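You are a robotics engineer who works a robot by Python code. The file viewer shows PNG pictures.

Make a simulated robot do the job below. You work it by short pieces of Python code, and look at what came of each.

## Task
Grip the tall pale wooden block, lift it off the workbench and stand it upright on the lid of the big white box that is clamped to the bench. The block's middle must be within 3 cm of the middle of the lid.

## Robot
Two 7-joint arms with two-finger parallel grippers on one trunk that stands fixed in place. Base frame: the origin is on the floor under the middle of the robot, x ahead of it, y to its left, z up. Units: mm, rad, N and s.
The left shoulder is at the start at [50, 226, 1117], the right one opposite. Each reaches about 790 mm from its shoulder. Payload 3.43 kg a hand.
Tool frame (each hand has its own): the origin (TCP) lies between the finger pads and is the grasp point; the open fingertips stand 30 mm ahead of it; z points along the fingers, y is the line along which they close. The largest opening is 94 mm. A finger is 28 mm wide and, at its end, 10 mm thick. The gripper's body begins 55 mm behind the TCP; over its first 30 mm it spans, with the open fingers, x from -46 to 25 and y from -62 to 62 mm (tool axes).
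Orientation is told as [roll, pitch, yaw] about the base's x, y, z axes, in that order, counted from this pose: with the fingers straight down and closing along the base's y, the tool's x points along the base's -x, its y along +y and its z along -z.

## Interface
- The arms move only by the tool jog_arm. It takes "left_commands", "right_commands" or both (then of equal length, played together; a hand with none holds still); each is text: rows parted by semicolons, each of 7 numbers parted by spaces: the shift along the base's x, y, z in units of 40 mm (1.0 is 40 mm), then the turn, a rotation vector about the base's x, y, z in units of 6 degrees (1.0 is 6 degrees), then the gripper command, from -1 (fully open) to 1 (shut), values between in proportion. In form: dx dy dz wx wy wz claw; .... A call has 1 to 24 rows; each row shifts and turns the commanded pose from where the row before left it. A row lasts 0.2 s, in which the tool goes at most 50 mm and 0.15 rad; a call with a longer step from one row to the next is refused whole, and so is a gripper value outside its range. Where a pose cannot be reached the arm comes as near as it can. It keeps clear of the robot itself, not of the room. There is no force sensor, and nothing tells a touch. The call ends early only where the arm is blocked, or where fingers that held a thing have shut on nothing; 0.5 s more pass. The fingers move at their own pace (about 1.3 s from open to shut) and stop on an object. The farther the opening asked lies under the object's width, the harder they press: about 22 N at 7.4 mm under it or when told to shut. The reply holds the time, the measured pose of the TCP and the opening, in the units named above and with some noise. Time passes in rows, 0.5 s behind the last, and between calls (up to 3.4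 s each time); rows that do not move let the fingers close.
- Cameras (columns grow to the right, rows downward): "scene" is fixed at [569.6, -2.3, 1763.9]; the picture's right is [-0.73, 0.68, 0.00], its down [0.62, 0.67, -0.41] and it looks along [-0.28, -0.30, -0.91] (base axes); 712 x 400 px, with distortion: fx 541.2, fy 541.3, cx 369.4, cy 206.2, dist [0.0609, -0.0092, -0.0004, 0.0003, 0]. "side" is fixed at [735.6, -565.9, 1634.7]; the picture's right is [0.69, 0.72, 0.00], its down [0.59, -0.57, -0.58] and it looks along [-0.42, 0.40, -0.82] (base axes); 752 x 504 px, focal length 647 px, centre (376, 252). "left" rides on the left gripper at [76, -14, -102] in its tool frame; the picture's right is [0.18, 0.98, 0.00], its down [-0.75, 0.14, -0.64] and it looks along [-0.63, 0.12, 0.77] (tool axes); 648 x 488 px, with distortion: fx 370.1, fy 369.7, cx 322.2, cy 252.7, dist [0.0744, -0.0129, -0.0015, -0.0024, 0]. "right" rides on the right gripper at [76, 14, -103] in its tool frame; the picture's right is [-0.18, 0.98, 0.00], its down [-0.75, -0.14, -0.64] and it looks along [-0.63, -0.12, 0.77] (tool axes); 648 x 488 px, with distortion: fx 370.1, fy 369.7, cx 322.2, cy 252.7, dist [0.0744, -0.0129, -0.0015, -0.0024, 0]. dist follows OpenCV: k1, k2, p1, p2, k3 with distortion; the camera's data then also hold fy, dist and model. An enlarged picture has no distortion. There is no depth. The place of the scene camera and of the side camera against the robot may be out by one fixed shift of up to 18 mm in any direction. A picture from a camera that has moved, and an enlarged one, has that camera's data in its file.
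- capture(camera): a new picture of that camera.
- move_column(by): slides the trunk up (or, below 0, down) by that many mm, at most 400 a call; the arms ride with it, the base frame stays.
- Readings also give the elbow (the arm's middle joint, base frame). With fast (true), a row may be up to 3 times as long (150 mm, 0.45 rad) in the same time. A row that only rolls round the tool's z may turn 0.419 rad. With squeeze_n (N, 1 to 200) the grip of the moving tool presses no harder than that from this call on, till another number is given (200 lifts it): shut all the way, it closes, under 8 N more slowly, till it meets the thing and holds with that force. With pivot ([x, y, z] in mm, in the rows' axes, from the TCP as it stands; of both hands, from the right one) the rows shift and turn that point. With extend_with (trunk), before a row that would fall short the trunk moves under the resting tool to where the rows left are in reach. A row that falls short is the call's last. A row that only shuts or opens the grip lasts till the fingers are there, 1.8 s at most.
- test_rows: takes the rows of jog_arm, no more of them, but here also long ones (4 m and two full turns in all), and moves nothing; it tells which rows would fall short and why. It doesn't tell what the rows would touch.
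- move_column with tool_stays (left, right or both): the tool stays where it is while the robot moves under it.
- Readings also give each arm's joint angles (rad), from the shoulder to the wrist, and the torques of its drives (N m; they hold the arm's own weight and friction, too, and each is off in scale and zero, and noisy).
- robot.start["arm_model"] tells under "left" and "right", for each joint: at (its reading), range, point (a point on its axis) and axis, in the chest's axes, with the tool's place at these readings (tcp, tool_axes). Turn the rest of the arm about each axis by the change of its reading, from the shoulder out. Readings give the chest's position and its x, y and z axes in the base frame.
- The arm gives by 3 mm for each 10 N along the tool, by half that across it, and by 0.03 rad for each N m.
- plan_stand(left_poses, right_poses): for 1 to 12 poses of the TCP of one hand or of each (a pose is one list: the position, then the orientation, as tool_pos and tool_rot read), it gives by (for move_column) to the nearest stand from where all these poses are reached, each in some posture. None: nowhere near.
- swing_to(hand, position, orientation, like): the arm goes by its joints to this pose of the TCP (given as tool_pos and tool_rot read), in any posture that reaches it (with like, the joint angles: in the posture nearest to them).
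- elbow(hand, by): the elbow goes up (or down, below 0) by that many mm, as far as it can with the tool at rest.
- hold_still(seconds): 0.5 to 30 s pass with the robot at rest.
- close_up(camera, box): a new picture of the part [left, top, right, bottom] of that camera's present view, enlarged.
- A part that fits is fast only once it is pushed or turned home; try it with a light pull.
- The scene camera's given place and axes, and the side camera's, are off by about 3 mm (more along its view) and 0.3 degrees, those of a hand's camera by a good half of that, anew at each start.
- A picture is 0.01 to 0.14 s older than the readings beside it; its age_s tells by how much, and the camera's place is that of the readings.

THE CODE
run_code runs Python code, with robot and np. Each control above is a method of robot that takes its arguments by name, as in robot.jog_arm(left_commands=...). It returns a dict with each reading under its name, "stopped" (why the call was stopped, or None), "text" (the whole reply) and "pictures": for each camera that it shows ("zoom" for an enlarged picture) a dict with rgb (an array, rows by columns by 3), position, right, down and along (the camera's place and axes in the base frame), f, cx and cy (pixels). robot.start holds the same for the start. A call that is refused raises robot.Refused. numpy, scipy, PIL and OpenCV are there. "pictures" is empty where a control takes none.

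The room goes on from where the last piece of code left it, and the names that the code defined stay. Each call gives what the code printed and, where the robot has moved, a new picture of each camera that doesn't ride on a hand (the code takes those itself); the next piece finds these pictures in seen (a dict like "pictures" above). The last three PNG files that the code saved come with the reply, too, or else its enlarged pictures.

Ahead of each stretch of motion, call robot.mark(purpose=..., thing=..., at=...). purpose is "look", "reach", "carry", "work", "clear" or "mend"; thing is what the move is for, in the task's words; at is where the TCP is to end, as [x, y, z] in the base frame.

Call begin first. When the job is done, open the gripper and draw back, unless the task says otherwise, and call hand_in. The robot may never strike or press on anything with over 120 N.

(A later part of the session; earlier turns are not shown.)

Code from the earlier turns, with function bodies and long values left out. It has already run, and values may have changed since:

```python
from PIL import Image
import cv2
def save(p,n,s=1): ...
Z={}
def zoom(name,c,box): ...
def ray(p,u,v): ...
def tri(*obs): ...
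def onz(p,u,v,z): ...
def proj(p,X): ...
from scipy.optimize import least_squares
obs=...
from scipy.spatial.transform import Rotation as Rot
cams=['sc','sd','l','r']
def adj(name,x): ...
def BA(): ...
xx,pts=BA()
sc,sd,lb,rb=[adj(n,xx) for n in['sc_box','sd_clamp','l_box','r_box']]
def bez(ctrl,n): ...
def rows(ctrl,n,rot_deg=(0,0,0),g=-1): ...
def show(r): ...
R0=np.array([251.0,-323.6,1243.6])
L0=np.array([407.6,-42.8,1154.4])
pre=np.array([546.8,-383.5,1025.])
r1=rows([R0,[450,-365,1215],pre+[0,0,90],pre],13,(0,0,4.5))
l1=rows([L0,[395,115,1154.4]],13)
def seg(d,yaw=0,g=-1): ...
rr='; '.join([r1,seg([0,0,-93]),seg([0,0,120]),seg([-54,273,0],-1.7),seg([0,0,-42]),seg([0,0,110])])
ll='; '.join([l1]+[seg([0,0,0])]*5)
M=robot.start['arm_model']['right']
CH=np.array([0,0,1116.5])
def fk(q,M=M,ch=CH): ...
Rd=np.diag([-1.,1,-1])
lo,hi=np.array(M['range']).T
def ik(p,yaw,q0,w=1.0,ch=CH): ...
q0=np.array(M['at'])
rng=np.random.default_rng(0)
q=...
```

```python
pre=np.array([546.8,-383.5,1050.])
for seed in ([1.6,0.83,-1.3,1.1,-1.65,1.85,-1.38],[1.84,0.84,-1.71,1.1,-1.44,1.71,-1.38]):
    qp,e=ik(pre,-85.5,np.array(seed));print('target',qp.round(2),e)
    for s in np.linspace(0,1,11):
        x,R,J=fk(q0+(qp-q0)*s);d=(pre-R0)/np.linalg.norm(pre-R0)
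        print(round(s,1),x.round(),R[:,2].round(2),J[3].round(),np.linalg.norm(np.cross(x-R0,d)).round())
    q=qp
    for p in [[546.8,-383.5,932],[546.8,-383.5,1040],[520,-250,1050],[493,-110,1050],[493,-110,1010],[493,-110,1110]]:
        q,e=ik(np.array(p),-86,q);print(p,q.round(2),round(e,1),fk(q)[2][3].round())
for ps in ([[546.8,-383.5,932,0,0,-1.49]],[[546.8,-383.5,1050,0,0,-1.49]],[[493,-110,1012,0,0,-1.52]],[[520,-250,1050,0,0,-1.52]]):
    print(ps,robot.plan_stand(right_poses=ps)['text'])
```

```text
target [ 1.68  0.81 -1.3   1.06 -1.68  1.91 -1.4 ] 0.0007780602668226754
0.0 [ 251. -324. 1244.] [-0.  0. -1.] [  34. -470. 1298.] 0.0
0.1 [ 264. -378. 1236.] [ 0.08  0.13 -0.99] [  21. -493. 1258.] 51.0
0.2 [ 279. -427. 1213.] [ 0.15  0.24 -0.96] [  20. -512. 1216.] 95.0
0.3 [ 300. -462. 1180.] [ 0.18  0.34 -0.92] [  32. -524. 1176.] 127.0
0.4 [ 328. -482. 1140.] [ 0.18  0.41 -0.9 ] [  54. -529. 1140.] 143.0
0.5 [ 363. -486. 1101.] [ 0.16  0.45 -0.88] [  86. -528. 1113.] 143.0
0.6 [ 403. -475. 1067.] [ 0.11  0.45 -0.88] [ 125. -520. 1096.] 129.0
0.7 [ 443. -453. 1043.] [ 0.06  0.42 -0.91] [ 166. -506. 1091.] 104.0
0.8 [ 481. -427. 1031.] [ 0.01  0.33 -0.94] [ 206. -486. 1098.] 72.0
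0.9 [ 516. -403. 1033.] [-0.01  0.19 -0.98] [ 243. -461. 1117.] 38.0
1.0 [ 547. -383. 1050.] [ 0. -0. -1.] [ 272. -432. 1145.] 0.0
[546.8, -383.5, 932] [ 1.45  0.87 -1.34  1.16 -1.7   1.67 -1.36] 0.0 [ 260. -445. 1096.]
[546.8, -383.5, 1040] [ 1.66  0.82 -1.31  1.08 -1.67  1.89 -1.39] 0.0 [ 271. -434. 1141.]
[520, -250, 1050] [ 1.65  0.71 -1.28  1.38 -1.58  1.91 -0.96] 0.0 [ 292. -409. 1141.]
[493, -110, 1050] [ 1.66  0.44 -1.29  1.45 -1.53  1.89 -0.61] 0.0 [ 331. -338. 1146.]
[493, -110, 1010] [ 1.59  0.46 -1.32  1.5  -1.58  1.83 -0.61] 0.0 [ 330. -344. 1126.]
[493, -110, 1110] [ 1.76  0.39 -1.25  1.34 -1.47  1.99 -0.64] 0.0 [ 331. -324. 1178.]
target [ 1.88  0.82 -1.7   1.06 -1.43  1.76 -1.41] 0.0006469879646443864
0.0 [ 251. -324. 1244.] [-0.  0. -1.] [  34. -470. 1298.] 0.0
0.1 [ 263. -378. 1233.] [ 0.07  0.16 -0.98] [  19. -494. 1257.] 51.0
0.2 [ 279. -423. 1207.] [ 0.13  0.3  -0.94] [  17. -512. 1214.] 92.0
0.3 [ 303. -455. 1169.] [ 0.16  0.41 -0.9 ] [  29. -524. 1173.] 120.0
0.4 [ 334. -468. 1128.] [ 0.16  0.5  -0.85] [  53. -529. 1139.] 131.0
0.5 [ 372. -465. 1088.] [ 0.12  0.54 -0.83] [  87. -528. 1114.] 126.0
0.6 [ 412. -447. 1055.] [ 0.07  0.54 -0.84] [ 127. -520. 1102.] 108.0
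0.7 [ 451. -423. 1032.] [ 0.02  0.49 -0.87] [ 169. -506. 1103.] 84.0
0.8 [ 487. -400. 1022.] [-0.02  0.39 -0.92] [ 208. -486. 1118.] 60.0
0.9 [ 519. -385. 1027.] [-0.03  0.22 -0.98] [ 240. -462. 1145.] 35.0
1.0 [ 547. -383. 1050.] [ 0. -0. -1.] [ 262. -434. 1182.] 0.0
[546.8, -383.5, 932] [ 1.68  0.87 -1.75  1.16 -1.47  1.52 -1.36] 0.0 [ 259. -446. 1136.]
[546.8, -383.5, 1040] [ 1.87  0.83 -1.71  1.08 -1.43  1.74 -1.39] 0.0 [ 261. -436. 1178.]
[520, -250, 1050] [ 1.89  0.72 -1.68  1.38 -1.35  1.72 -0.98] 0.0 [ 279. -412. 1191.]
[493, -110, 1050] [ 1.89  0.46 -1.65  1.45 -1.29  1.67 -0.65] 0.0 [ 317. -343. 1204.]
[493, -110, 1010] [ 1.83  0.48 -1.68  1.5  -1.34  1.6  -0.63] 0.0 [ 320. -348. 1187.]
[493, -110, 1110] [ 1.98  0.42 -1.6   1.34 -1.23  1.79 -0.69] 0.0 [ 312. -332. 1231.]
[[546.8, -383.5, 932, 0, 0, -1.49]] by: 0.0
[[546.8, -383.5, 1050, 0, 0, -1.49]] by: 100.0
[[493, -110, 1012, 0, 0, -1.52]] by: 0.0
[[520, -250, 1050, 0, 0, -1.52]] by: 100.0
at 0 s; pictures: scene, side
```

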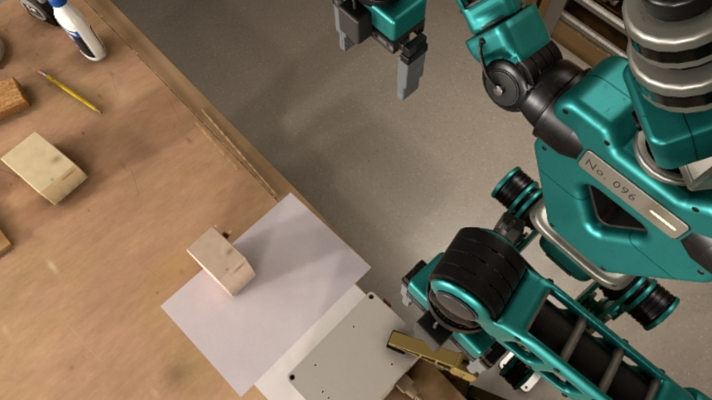

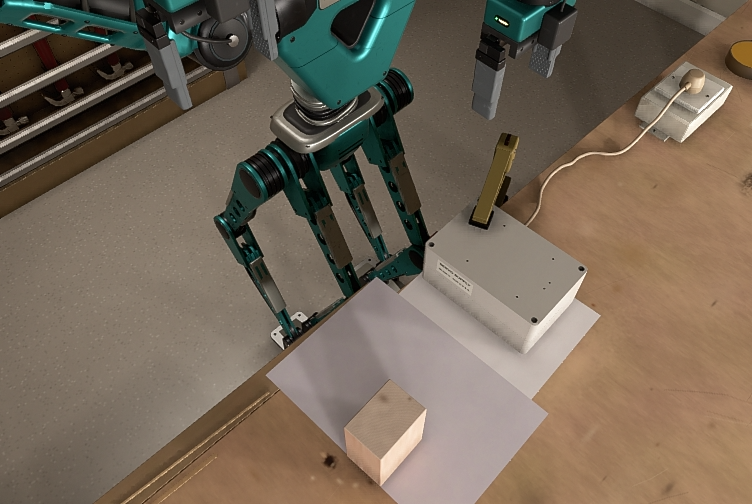

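```python
robot.mark(purpose='reach',thing='tall pale wooden block',at=[546.8,-383.5,932])
try:
    r=robot.swing_to(hand='right',position=[546.8,-383.5,1050],orientation=[0,0,float(np.radians(-85.5))],like=[float(v) for v in qp]);show(r)
    r=robot.capture(camera='right');Z['r2']=r['pictures']['right']
    im=np.ascontiguousarray(Z['r2']['rgb']).astype(np.uint8);im=cv2.resize(im,None,fx=2,fy=2,interpolation=cv2.INTER_CUBIC)
    for k in ['A','B','C','D',"C'","D'"]:
        u=proj(Z['r2'],pts[k]);print(k,u.round(1));cv2.circle(im,tuple(int(2*v) for v in u),3,(255,0,0),-1)
    Image.fromarray(im).save('r2.png')
except robot.Refused as e: print('refused',e)
```

```text
stopped None
clock 4.1
right_tool_pos [545.2, -384.3, 1050.4]
right_tool_rot [0.001, -0.002, -1.49]
right_grip_width 94.3
right_joint angles [1.866, 0.82, -1.669, 1.063, -1.454, 1.773, -1.407]
right_joint torques [18.62, -3.31, 5.55, -1.12, -0.02, 0.11, 0.05]
right_elbow [263.6, -433.1, 1180.5]
left_tool_pos [407.7, -42.6, 1154.3]
left_elbow [329.3, 222.0, 1237.6]
chest position [-1.0, -0.3, 1116.1]
A [290.1 197.6]
B [378.2 183.5]
C [365.2  35.5]
D [251.1  60.4]
C' [351.8   2.9]
D' [270.8  21.5]
at 4 s; pictures: scene, side, r2.png
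```

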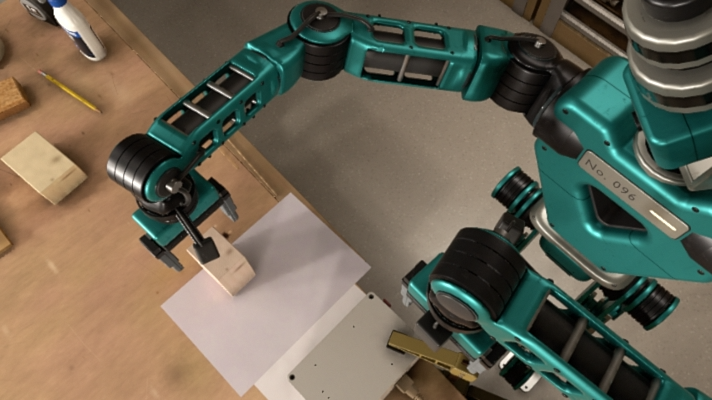

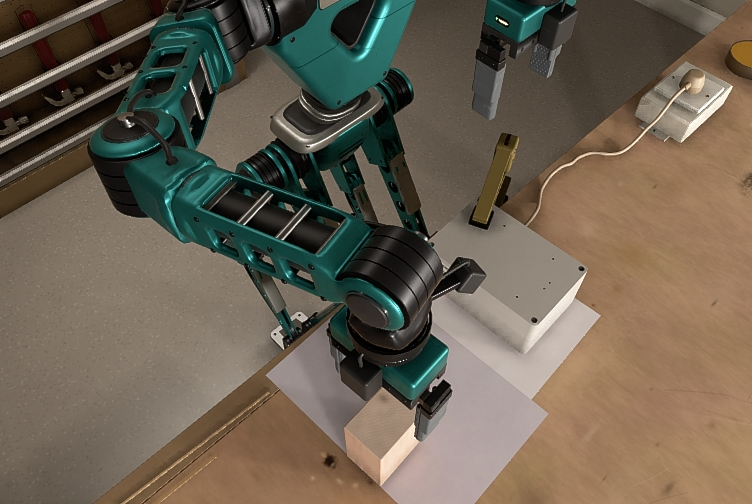

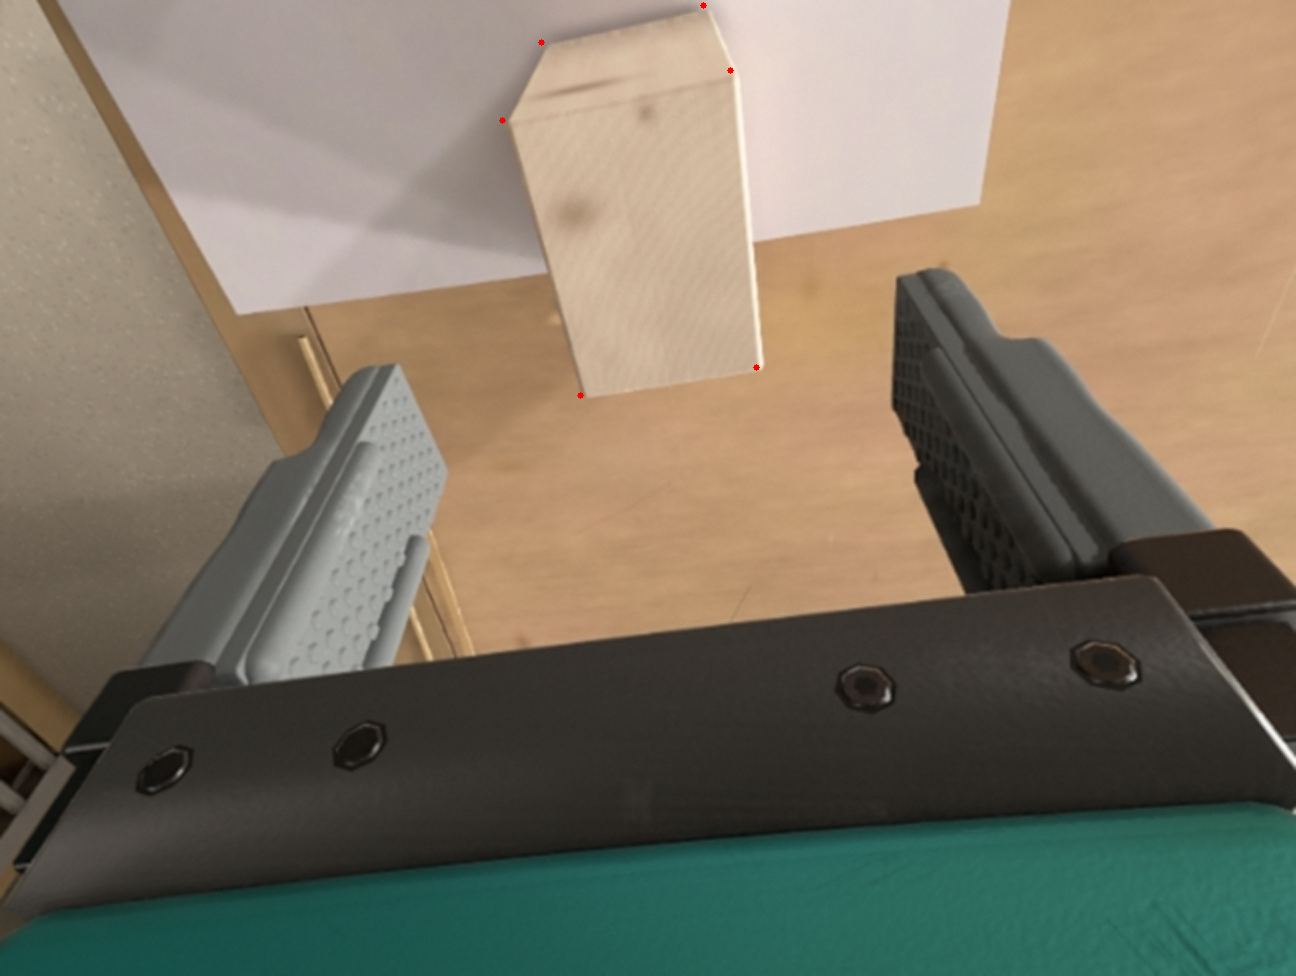

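```python
Z['r_2']=Z['r2']
for k,(u,v) in {'A':(586,397),'B':(763,369),'C':(738,74),'D':(509,123),"C'":(711,10),"D'":(547,45)}.items():obs[k].append(('r_2',u/2-.25,v/2-.25))
xx,pts=BA()
top=np.mean([pts[k] for k in 'ABCD'],0);lid=np.mean([pts[k] for k in ['h--','h+-','h++','h-+']],0);print(top,lid)
now=np.mean([robot.capture(camera='right')['right_tool_pos'] for i in range(5)],0) if 'right_tool_pos' in r else np.array([546,-384,1050.2]);print(now)
G=np.array([top[0],top[1],top[2]-27])
r2=rows([now,G],8);l2=rows([L0,[395,140,1154.4]],8)
rr='; '.join([r2,seg([0,0,115]),seg([-54,273,0],-1.7),seg([0,0,-37]),seg([0,0,100])])
ll='; '.join([l2]+[seg([0,0,0])]*4)
print(robot.test_rows(right_commands=rr,left_commands=ll)['text'])
```

```text
7.49116374635105 [-5.7 -4.5  9.5] [[-0.1733 -0.1327  1.7003 -0.0001 -0.0037 -0.0004]
 [-0.1832 -0.1456 -1.1079 -0.0037  0.0021 -0.0012]
 [ 0.225   0.3491  0.2602  0.0002 -0.0002  0.0007]
 [-0.0967 -0.2489 -0.4734 -0.0018 -0.0006 -0.0032]]
A [ 524.3 -424.8  956.9] [1.3 1.3 1.6]
B [ 577.5 -420.6  957.3] [1.3 1.3 1.7]
C [ 571.8 -345.1  957.4] [1.2 1.3 1.7]
D [ 518.6 -349.4  958.1] [1.2 1.3 1.6]
A' [ 523.7 -425.   859.8] [1.4 1.4 1.9]
D' [ 518.2 -349.3  860.9] [1.3 1.4 1.9]
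C' [ 572.  -345.4  858.6] [1.3 1.3 2.2]
knot [ 513.  -444.8  860.5] [1.3 1.4 1.9]
h-- [ 413.3 -166.9  939. ] [1.3 1.3 1.8]
h+- [ 580.8 -159.   938.5] [1.4 1.3 2.1]
h++ [575.9 -53.7 938. ] [1.5 1.4 1.9]
h-+ [407.6 -62.1 938.9] [1.4 1.3 2.3]
s1 [ 464.3 -151.9  938.8] [1.3 1.3 1.8]
s3 [460.6 -71.6 938.4] [1.3 1.3 1.8]
s4 [ 561.  -113.1  938.1] [1.4 1.3 1.8]
s5 [ 560.4 -101.1  938.3] [1.4 1.3 1.8]
s6 [540.9 -68.  938.1] [1.4 1.4 1.9]
[ 548.06304394 -385.00712426  957.42772103] [ 494.39631504 -110.43056741  938.59432851]
[ 546.  -384.  1050.2]
every row is in reach
at 4 s; pictures: scene, side
```

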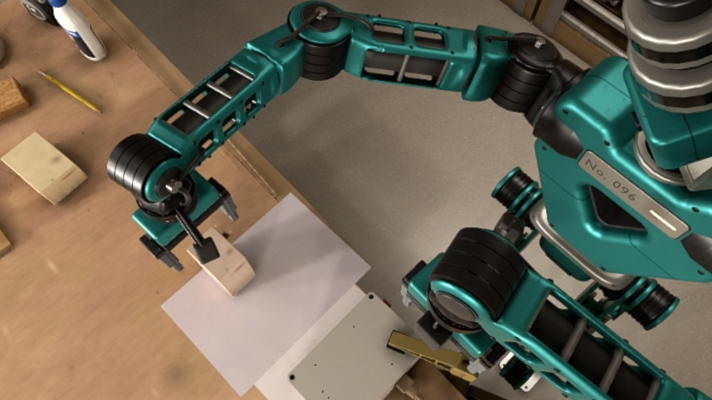

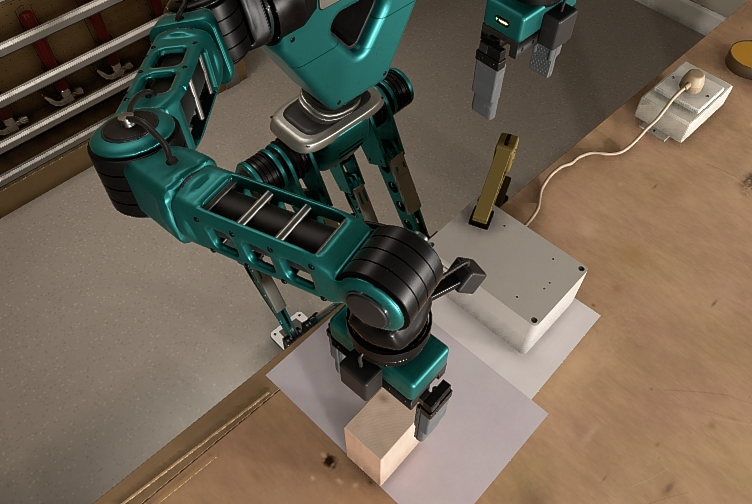

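```python
robot.mark(purpose='reach',thing='tall pale wooden block',at=[float(v) for v in G])
r=robot.jog_arm(right_commands=r2+'; 0 0 0 0 0 0 1',left_commands=l2+'; 0 0 0 0 0 0 -1');show(r)
rg=r
Z['r3']=robot.capture(camera='right')['pictures']['right'];save(Z['r3'],'r3.png',1.5)
```

```text
stopped None
clock 7.3
right_tool_pos [548.9, -385.2, 931.6]
right_tool_rot [0.0, -0.003, -1.489]
right_grip_width 59.4
right_joint angles [1.658, 0.873, -1.71, 1.154, -1.491, 1.527, -1.377]
right_joint torques [18.92, -0.67, 5.96, -1.07, 0.01, 0.02, 0.01]
right_elbow [257.9, -448.4, 1132.1]
left_tool_pos [394.7, 140.4, 1154.3]
left_elbow [263.0, 388.6, 1262.2]
chest position [-1.0, -0.4, 1116.0]
at 7 s; pictures: scene, side, r3.png
```

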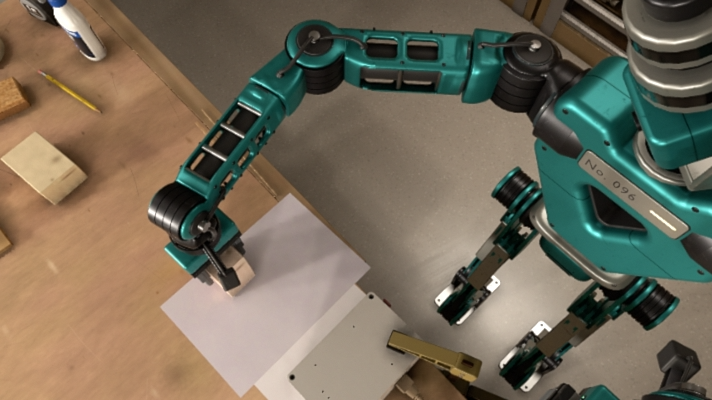

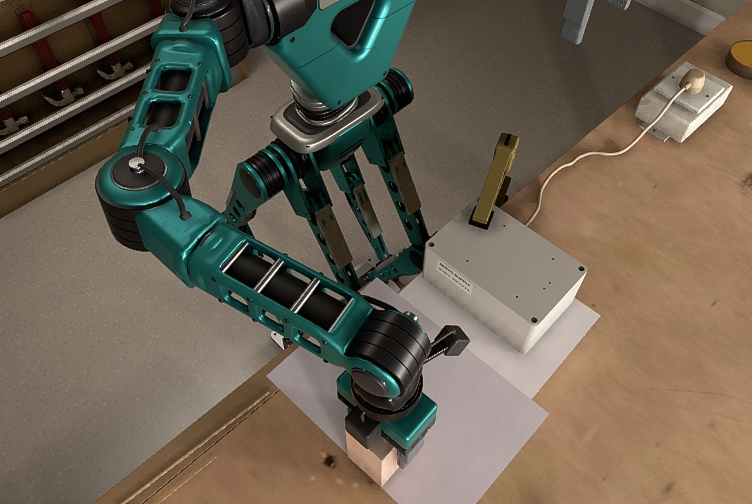

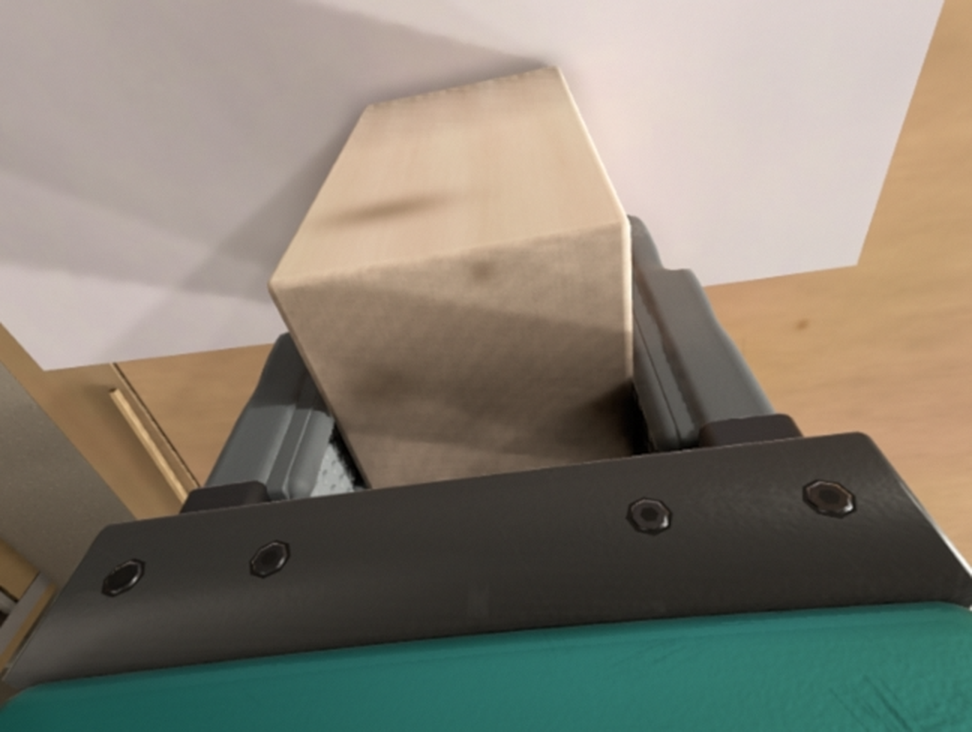

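```python
r=robot.capture(camera='right');print(r['text']);Z['r4']=r['pictures']['right'];save(Z['r4'],'r4.png',1.5)
print([onz(Z['r3'],u/1.5,v/1.5,top[2]) for u,v in [(269,286),(630,219)]],[onz(Z['r3'],u/1.5,v/1.5,860) for u,v in [(367,105),(560,66)]])
zoom('sd_g','side',[325,395,455,495])
```

```text
taken
[array([ 518.5, -350.1,  957.4]), array([ 573.1, -344.8,  957.4])] [array([ 518.8, -349.1,  860. ]), array([ 573.3, -345.1,  860. ])]
sd_g (504, 752, 3) {'position': array([ 735.6, -565.9, 1634.7]), 'right': array([0.6923, 0.7216, 0.    ]), 'down': array([ 0.5894, -0.5655, -0.5768]), 'along': array([-0.4162,  0.3993, -0.8169]), 'f': 3258.6, 'cx': 305.4, 'cy': -720.7, 'age_s': 0.071}
at 7 s; pictures: r4.png, sd_g.png
```

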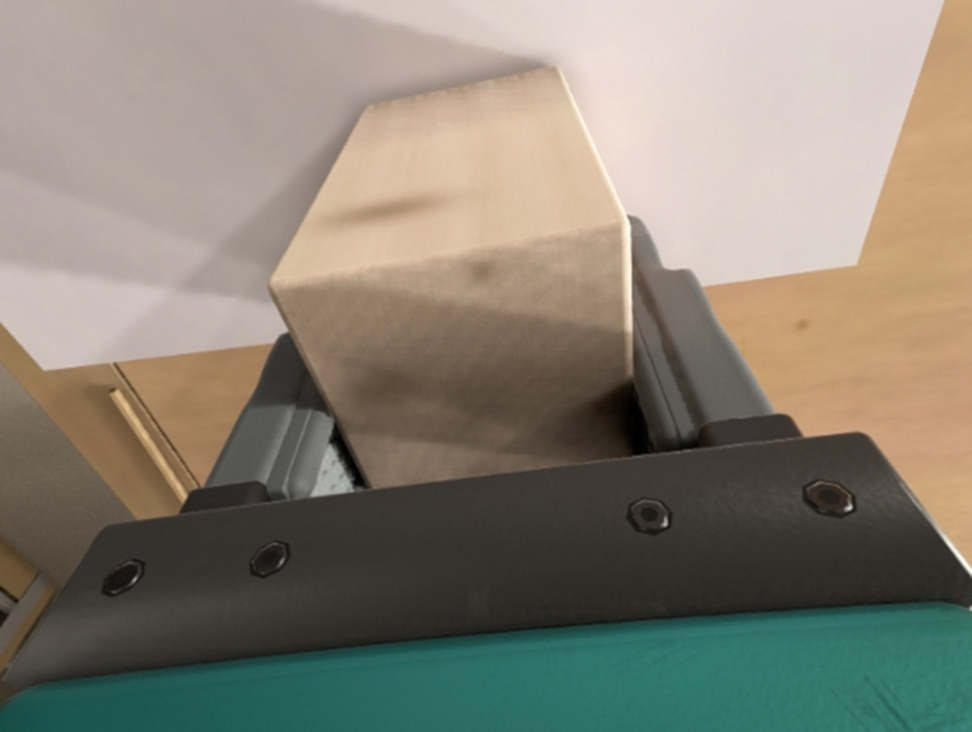

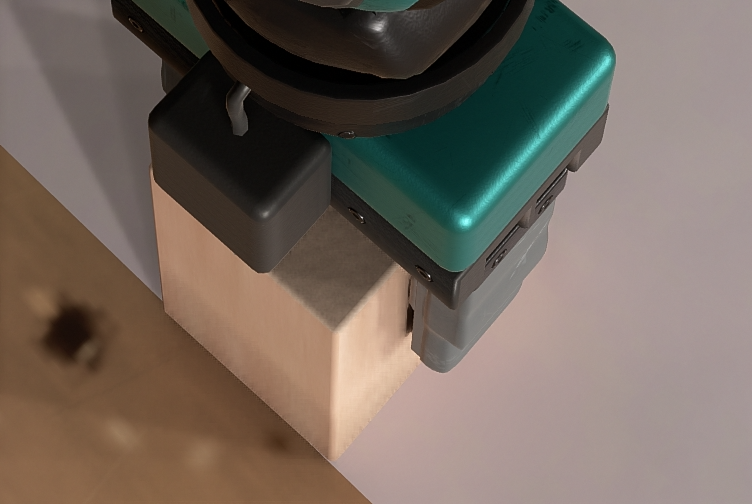

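```python
r=robot.hold_still(seconds=0.5);show(r)
print('open tips',[onz(Z['r2'],u/2,v/2,1050.2-30) for u,v in [(897,277),(398,365),(447,470),(893,405)]])
zoom('r_l','right',[130,180,290,340]);zoom('r_r','right',[370,130,530,320])
```

```text
stopped None
clock 7.8
right_tool_pos [548.9, -385.2, 931.7]
right_tool_rot [0.0, -0.003, -1.489]
right_grip_width 59.4
right_joint angles [1.658, 0.873, -1.71, 1.154, -1.491, 1.527, -1.377]
right_joint torques [18.62, -1.17, 5.88, -1.04, 0.01, 0.0, 0.01]
right_elbow [257.9, -448.4, 1132.1]
left_tool_pos [394.7, 140.4, 1154.3]
left_elbow [263.0, 388.6, 1262.2]
chest position [-1.0, -0.4, 1116.0]
open tips [array([ 594.6, -367.7, 1020.2]), array([ 498.6, -375.7, 1020.2]), array([ 500.9, -402.1, 1020.2]), array([ 597.1, -395.2, 1020.2])]
r_l (488, 648, 3) {'position': array([ 555.9, -309.1, 1033. ]), 'right': array([ 0.9945, -0.1043,  0.0005]), 'down': array([-0.0802, -0.7619,  0.6427]), 'along': array([-0.0667, -0.6393, -0.7661]), 'f': 1131.6, 'cx': 660.3, 'cy': 221.4, 'age_s': 0.076}
r_r (488, 648, 3) {'position': array([ 555.9, -309.1, 1033. ]), 'right': array([ 0.9945, -0.1043,  0.0005]), 'down': array([-0.0802, -0.7619,  0.6427]), 'along': array([-0.0667, -0.6393, -0.7661]), 'f': 955.6, 'cx': -0.8, 'cy': 313.9, 'age_s': 0.076}
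at 8 s; pictures: scene, side, r_l.png, r_r.png
```

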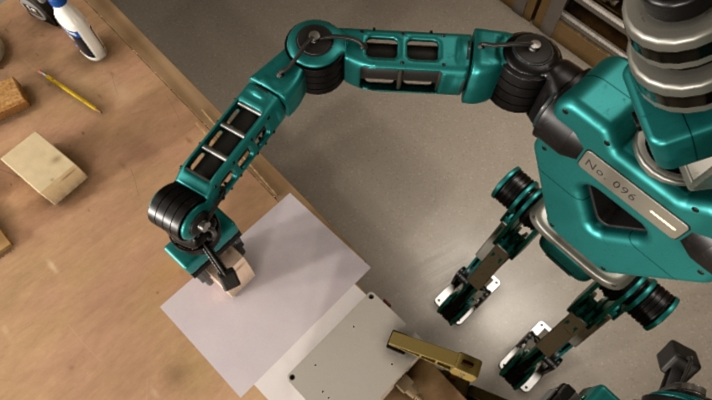

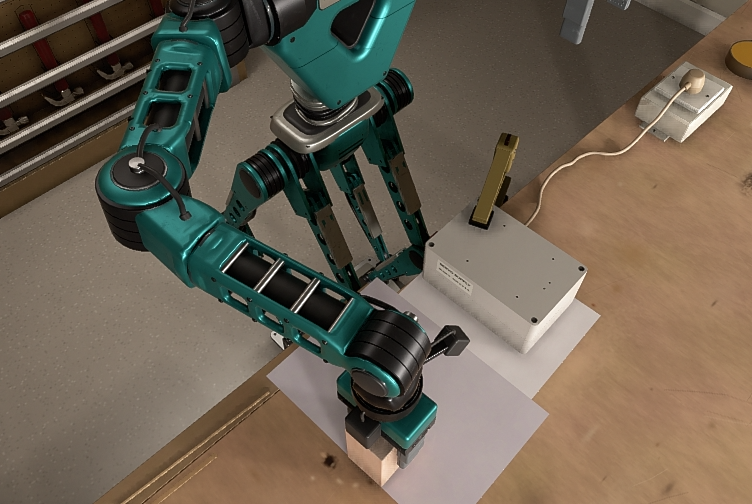

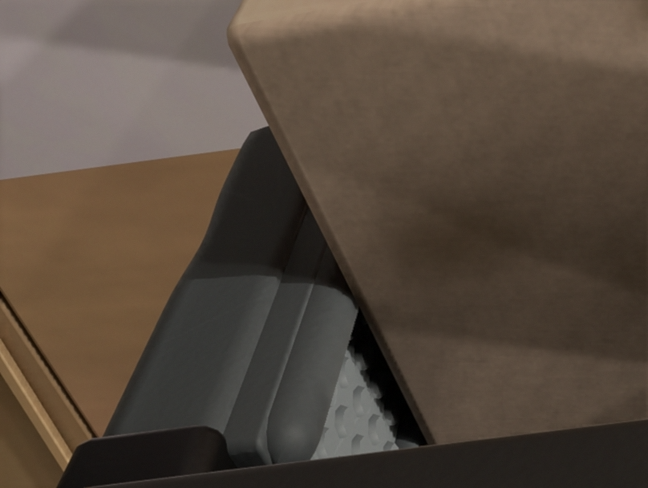

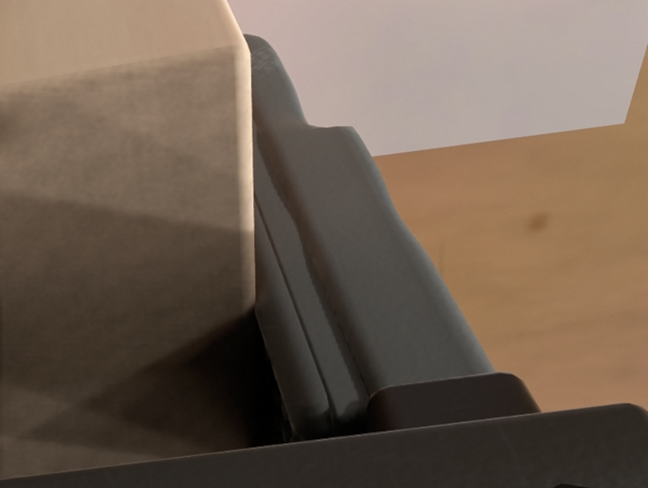

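```python
g=np.array([548.9,-385.2,931.7])
off=g[:2]-np.array([548.7,-385.1])
PL=np.array([lid[0]+off[0],lid[1]+off[1],g[2]+lid[2]-860.0]);H=PL+[0,0,16]
ctrl=[g,g+[0,0,130],g+[0,20,160],H+[0,-20,45],H+[0,0,40],H]
Q,_=bez(ctrl,17);print(Q.round())
assert all(q[2]-PL[2]>25 for q in Q if -240<q[1]<-135)
r3=rows(ctrl,17,(0,0,-1.8),g=1)
t=robot.test_rows(right_commands=r3)['text'];print(t)
if 'every row' in t:
    robot.mark(purpose='carry',thing='tall pale wooden block',at=[float(v) for v in PL])
    r=robot.jog_arm(right_commands=r3);show(r);rh=r
    Z['r5']=robot.capture(camera='right')['pictures']['right'];save(Z['r5'],'r5.png',1.5)
```

```text
[[ 549. -385.  932.]
 [ 549. -385.  935.]
 [ 549. -385.  945.]
 [ 549. -385.  961.]
 [ 549. -382.  983.]
 [ 547. -376. 1008.]
 [ 544. -360. 1034.]
 [ 539. -332. 1053.]
 [ 532. -299. 1063.]
 [ 525. -265. 1069.]
 [ 518. -230. 1070.]
 [ 511. -197. 1069.]
 [ 505. -167. 1065.]
 [ 500. -142. 1060.]
 [ 496. -122. 1051.]
 [ 495. -112. 1039.]
 [ 495. -111. 1030.]
 [ 495. -111. 1026.]]
every row is in reach
stopped None
clock 11.7
right_tool_pos [494.2, -109.3, 1025.4]
right_tool_rot [-0.006, 0.001, -1.526]
right_grip_width 59.4
right_joint angles [1.815, 0.471, -1.607, 1.47, -1.356, 1.67, -0.611]
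right_joint torques [19.4, 0.43, 6.71, -2.0, -0.06, -0.1, -0.02]
right_elbow [319.9, -347.0, 1183.7]
left_tool_pos [394.8, 140.4, 1154.3]
left_elbow [262.1, 393.7, 1261.7]
chest position [-0.9, -0.4, 1116.0]
at 12 s; pictures: scene, side, r5.png
```

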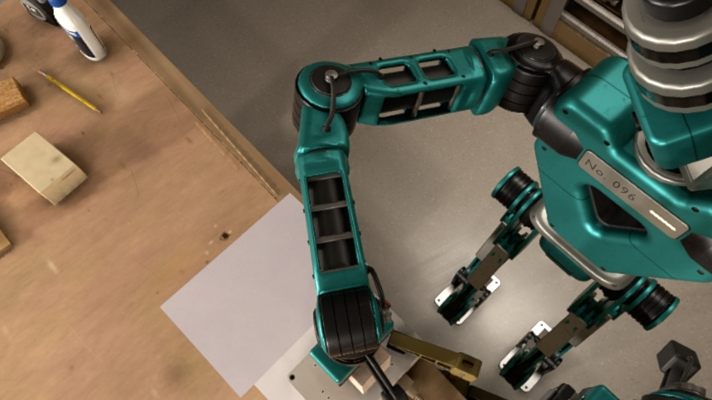

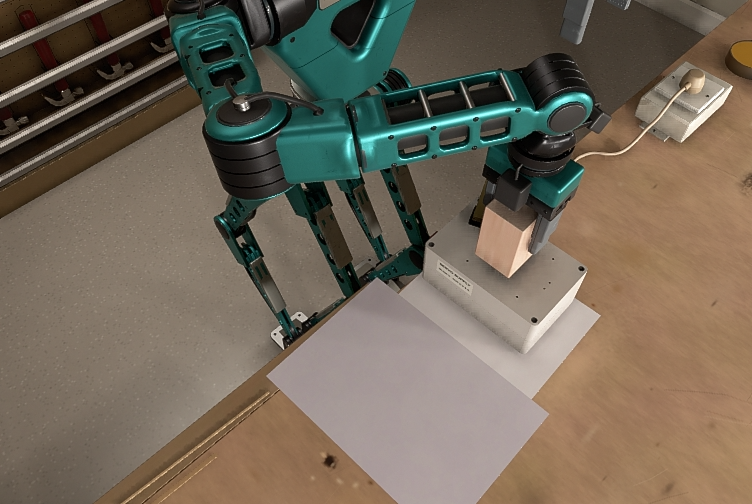

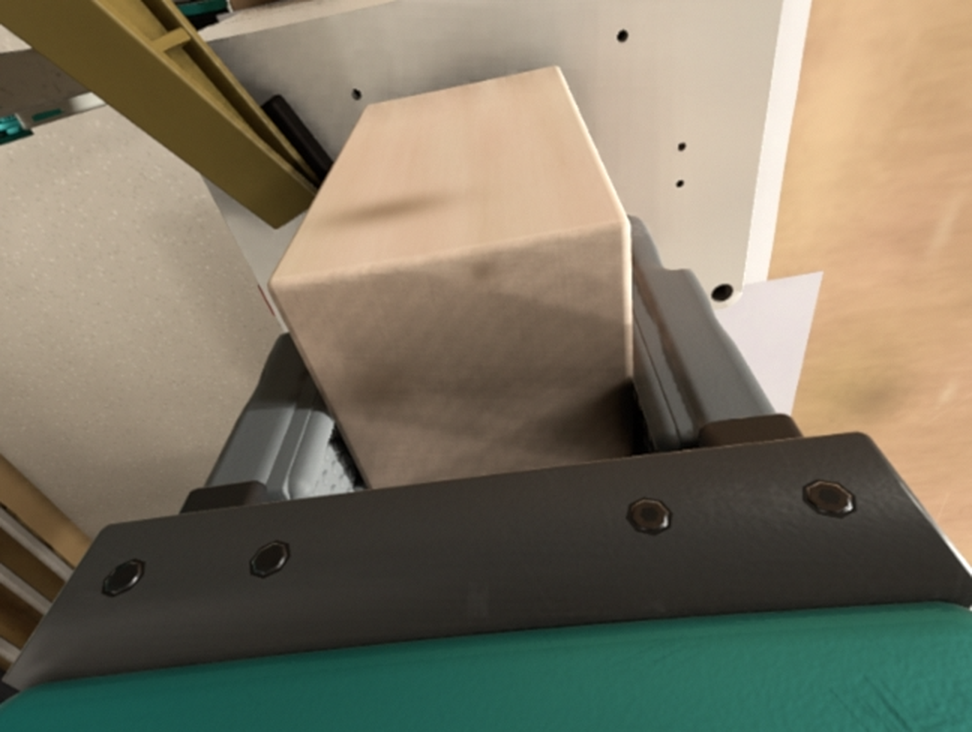

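```python
Z['r_5']=Z['r5'];Z['r_3']=Z['r3']
for k,(u,v) in {'s3':(356.5,94),'s6':(622,36),'s5':(681.5,146.5),'s4':(679.5,183.5),'h+-':(722,292)}.items():
    print(k,onz(Z['r5'],u/1.5,v/1.5,lid[2]),pts[k].round(1));obs[k].append(('r_5',u/1.5,v/1.5))
xx,pts=BA()
```

```text
s3 [459.9 -72.1 938.6] [460.6 -71.6 938.4]
s6 [539.5 -68.3 938.6] [540.9 -68.  938.1]
s5 [ 559.3 -101.3  938.6] [ 560.4 -101.1  938.3]
s4 [ 559.9 -113.3  938.6] [ 561.  -113.1  938.1]
h+- [ 579.8 -158.6  938.6] [ 580.8 -159.   938.5]
9.482390786277728 [-6.  -4.3  8.1] [[-0.5823 -0.5565  1.4917 -0.0004 -0.0032  0.0021]
 [ 0.2071  0.2869 -0.9879 -0.003   0.0021  0.0015]
 [ 0.0002 -0.0814  0.1266 -0.0002  0.0002  0.0006]
 [ 0.1349  0.1785 -0.308  -0.0027 -0.0003 -0.0029]]
A [ 524.4 -424.6  957. ] [1.3 1.3 1.6]
B [ 577.5 -420.3  957.6] [1.3 1.3 1.7]
C [ 571.7 -344.9  957.7] [1.2 1.2 1.6]
D [ 518.5 -349.3  958.3] [1.2 1.2 1.6]
A' [ 523.8 -424.8  860.1] [1.3 1.4 1.9]
D' [ 518.1 -349.2  861.2] [1.3 1.3 1.9]
C' [ 571.9 -345.2  859.1] [1.3 1.3 2.1]
knot [ 513.1 -444.6  860.8] [1.3 1.4 1.9]
h-- [ 412.9 -167.4  939.1] [1.2 1.3 1.7]
h+- [ 579.9 -159.2  938.6] [1.3 1.3 1.6]
h++ [574.9 -54.3 938.7] [1.4 1.4 1.8]
h-+ [407.  -62.7 939.8] [1.3 1.3 2.1]
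s1 [ 463.8 -152.4  939.1] [1.2 1.3 1.7]
s3 [459.9 -72.2 939.1] [1.2 1.2 1.5]
s4 [ 560.1 -113.6  938.6] [1.2 1.3 1.5]
s5 [ 559.4 -101.6  938.9] [1.2 1.3 1.6]
s6 [539.8 -68.6 938.7] [1.3 1.2 1.7]
at 12 s; pictures: none, as the robot has not moved
```

```python
robot.mark(purpose='carry',thing='tall pale wooden block',at=[494.2,-110.3,1009.5])
r=robot.jog_arm(right_commands=rows([[0,0,0],[0,-1,-16.5]],5,g=1));show(r)
Z['r6']=robot.capture(camera='right')['pictures']['right'];save(Z['r6'],'r6.png',1.5)
zoom('sd_p','side',[440,190,590,310])
```

```text
stopped None
clock 13.0
right_tool_pos [494.3, -110.0, 1009.3]
right_tool_rot [-0.006, 0.001, -1.526]
right_grip_width 59.4
right_joint angles [1.801, 0.478, -1.642, 1.485, -1.367, 1.627, -0.611]
right_joint torques [20.08, 0.6, 6.82, -1.58, -0.03, 0.01, 0.01]
right_elbow [324.0, -348.7, 1177.8]
left_tool_pos [394.8, 140.4, 1154.2]
left_elbow [262.1, 393.7, 1261.7]
chest position [-0.0, 0.2, 1117.4]
sd_p (504, 752, 3) {'position': array([ 735.6, -565.9, 1634.7]), 'right': array([0.6923, 0.7216, 0.    ]), 'down': array([ 0.5894, -0.5655, -0.5768]), 'along': array([-0.4162,  0.3993, -0.8169]), 'f': 2715.5, 'cx': -207.8, 'cy': 260.4, 'age_s': 0.081}
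at 13 s; pictures: scene, side, r6.png, sd_p.png
```

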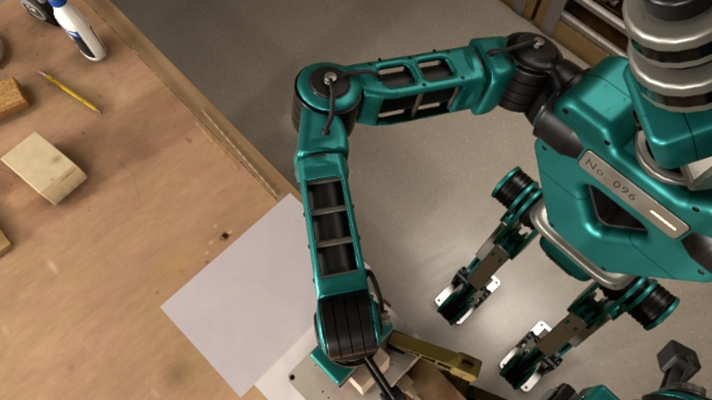

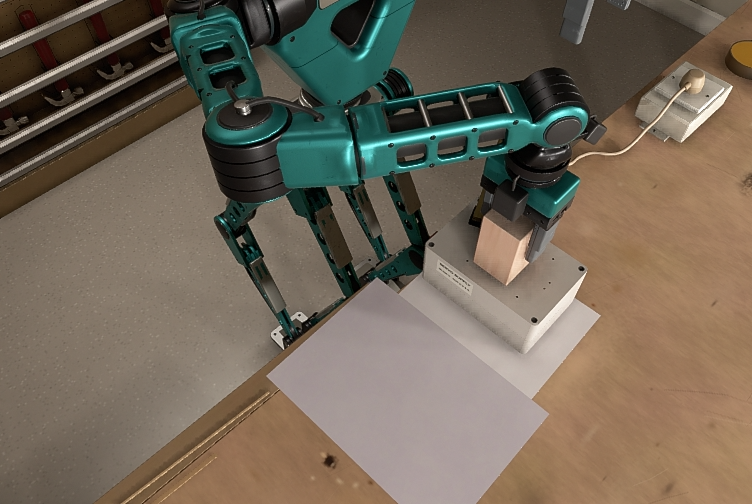

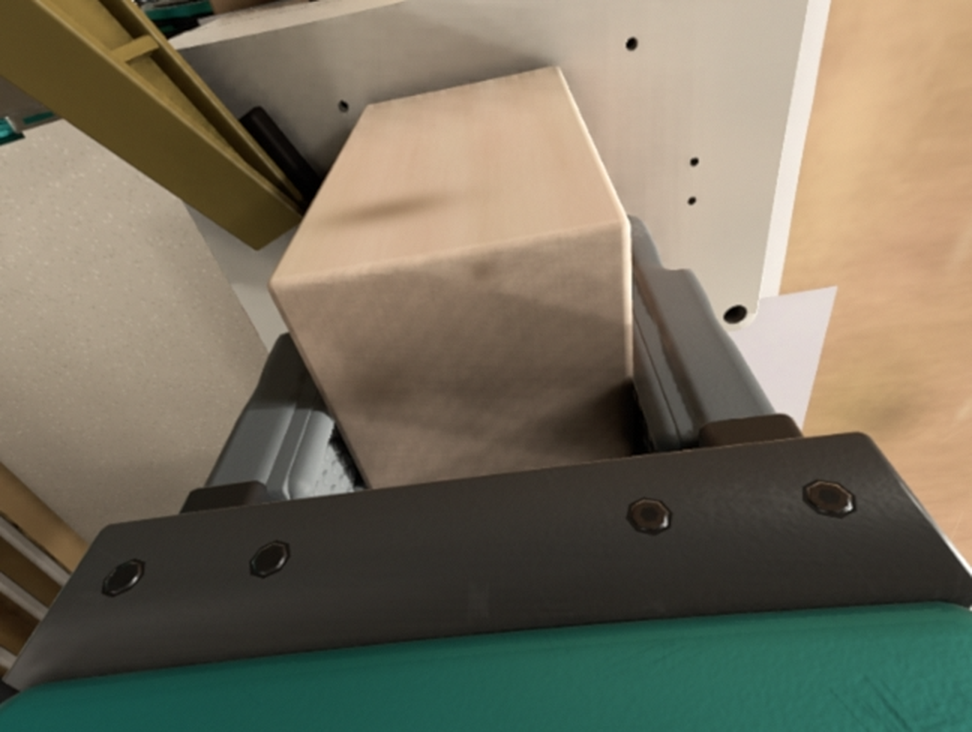

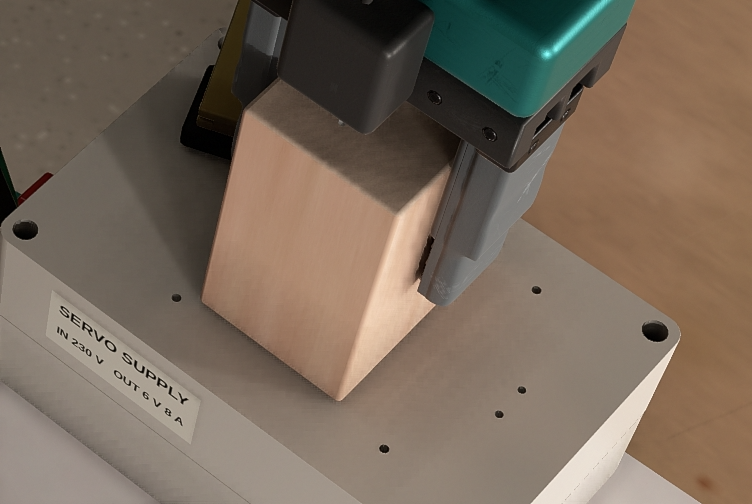

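```python
p0=np.array([494.3,-110,1009.3]);E=p0+[-45,-70,125]
ctrl=[p0,p0+[0,0,90],p0+[0,0,115],p0+[0,0,125],E]
print(bez(ctrl,9)[0].round())
r5='0 0 0 0 0 0 -1; '+rows(ctrl,9)
t=robot.test_rows(right_commands=r5)['text'];print(t)
if 'every row' in t:
    robot.mark(purpose='clear',thing='tall pale wooden block',at=[float(v) for v in E])
    r=robot.jog_arm(right_commands=r5);show(r)
    zoom('sd_f','side',[420,180,600,340]);zoom('sc_f','scene',[280,290,440,400])
```

```text
[[ 494. -110. 1009.]
 [ 494. -110. 1015.]
 [ 494. -110. 1032.]
 [ 494. -110. 1057.]
 [ 494. -111. 1088.]
 [ 490. -117. 1119.]
 [ 475. -140. 1132.]
 [ 461. -161. 1134.]
 [ 452. -175. 1134.]
 [ 449. -180. 1134.]]
every row is in reach
stopped None
clock 15.9
right_tool_pos [449.3, -179.7, 1134.3]
right_tool_rot [0.0, 0.002, -1.526]
right_grip_width 94.3
right_joint angles [2.1, 0.665, -1.642, 1.562, -1.148, 1.824, -0.679]
right_joint torques [16.03, -1.85, 5.71, -2.79, 0.0, 0.06, 0.05]
right_elbow [267.4, -397.2, 1243.2]
left_tool_pos [394.6, 140.3, 1154.6]
left_elbow [262.1, 393.7, 1261.7]
chest position [-0.2, 0.2, 1117.0]
sd_f (504, 752, 3) {'position': array([ 735.6, -565.9, 1634.7]), 'right': array([0.6923, 0.7216, 0.    ]), 'down': array([ 0.5894, -0.5655, -0.5768]), 'along': array([-0.4162,  0.3993, -0.8169]), 'f': 2036.6, 'cx': -46.1, 'cy': 226.8, 'age_s': 0.062}
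sc_f (398, 712, 3) {'position': array([ 569.6,   -2.3, 1763.9]), 'right': array([-0.7301,  0.6833,  0.    ]), 'down': array([ 0.6226,  0.6652, -0.4122]), 'along': array([-0.2817, -0.301 , -0.9111]), 'f': 1978.1, 'cx': 390.2, 'cy': -305.6, 'age_s': 0.071}
at 16 s; pictures: scene, side, sd_f.png, sc_f.png
```

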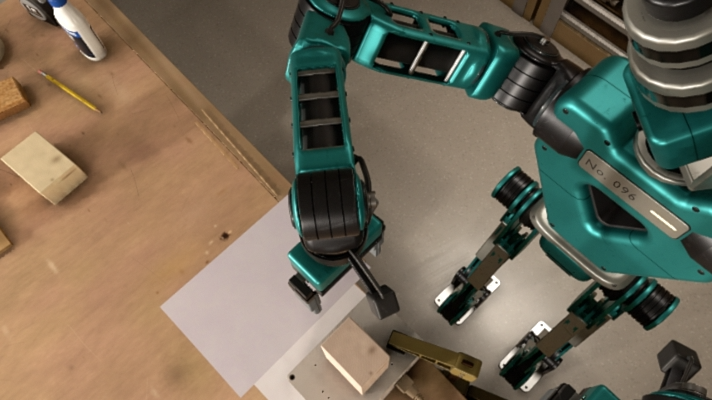

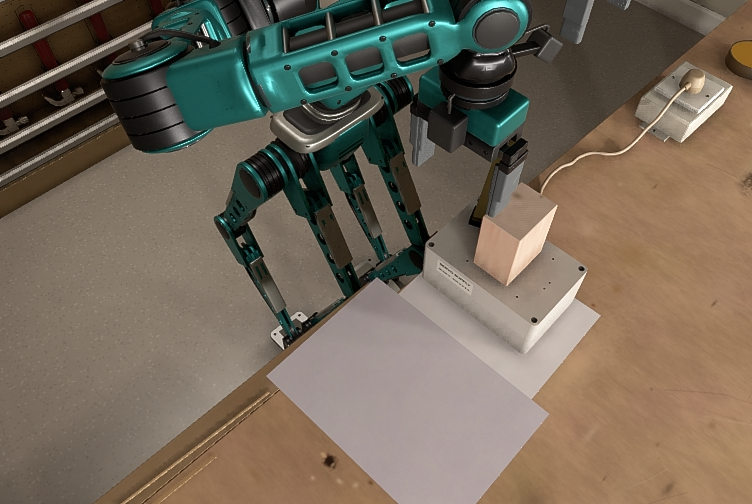

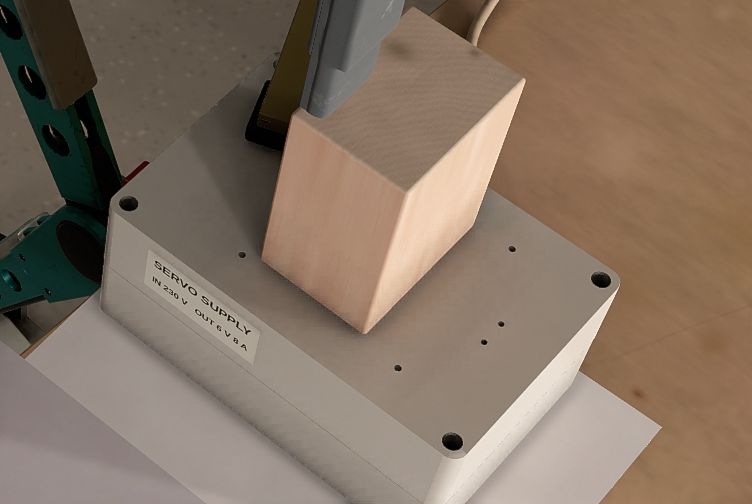

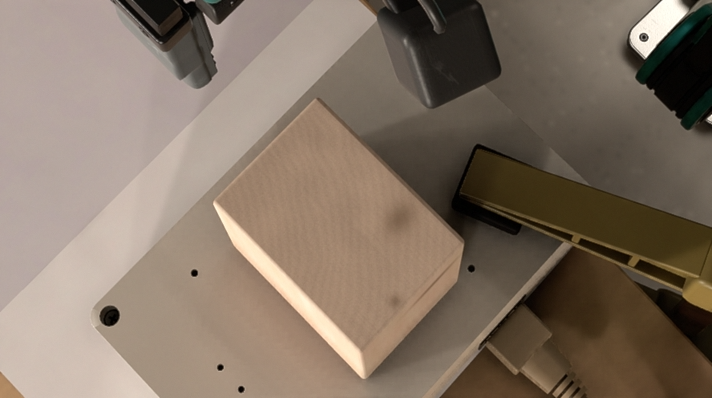

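```python
a,b=adj('sc_f',xx),adj('sd_f',xx)
T=[tri((a,*s),(b,*t)) for s,t in [((318,98),(294,113)),((214,202),(407,193)),((362,349),(525,79)),((464,242),(413,7))]]
lid=np.mean([pts[k] for k in ['h--','h+-','h++','h-+']],0)
print(T,np.mean([t[0] for t in T],0)-lid)
```

```text
[(array([ 471.3, -148.2, 1037.7]), [0.2, 0.2]), (array([ 524.4, -146. , 1036.7]), [0.1, 0.1]), (array([ 520.4,  -71.1, 1036.3]), [0.8, 0.8]), (array([ 467.9,  -73.2, 1036.3]), [0.5, 0.5])] [ 2.32644523  1.25672349 97.67044957]
at 16 s; pictures: none, as the robot has not moved
```

Request:
hand_in()

```text
Handed in.
```

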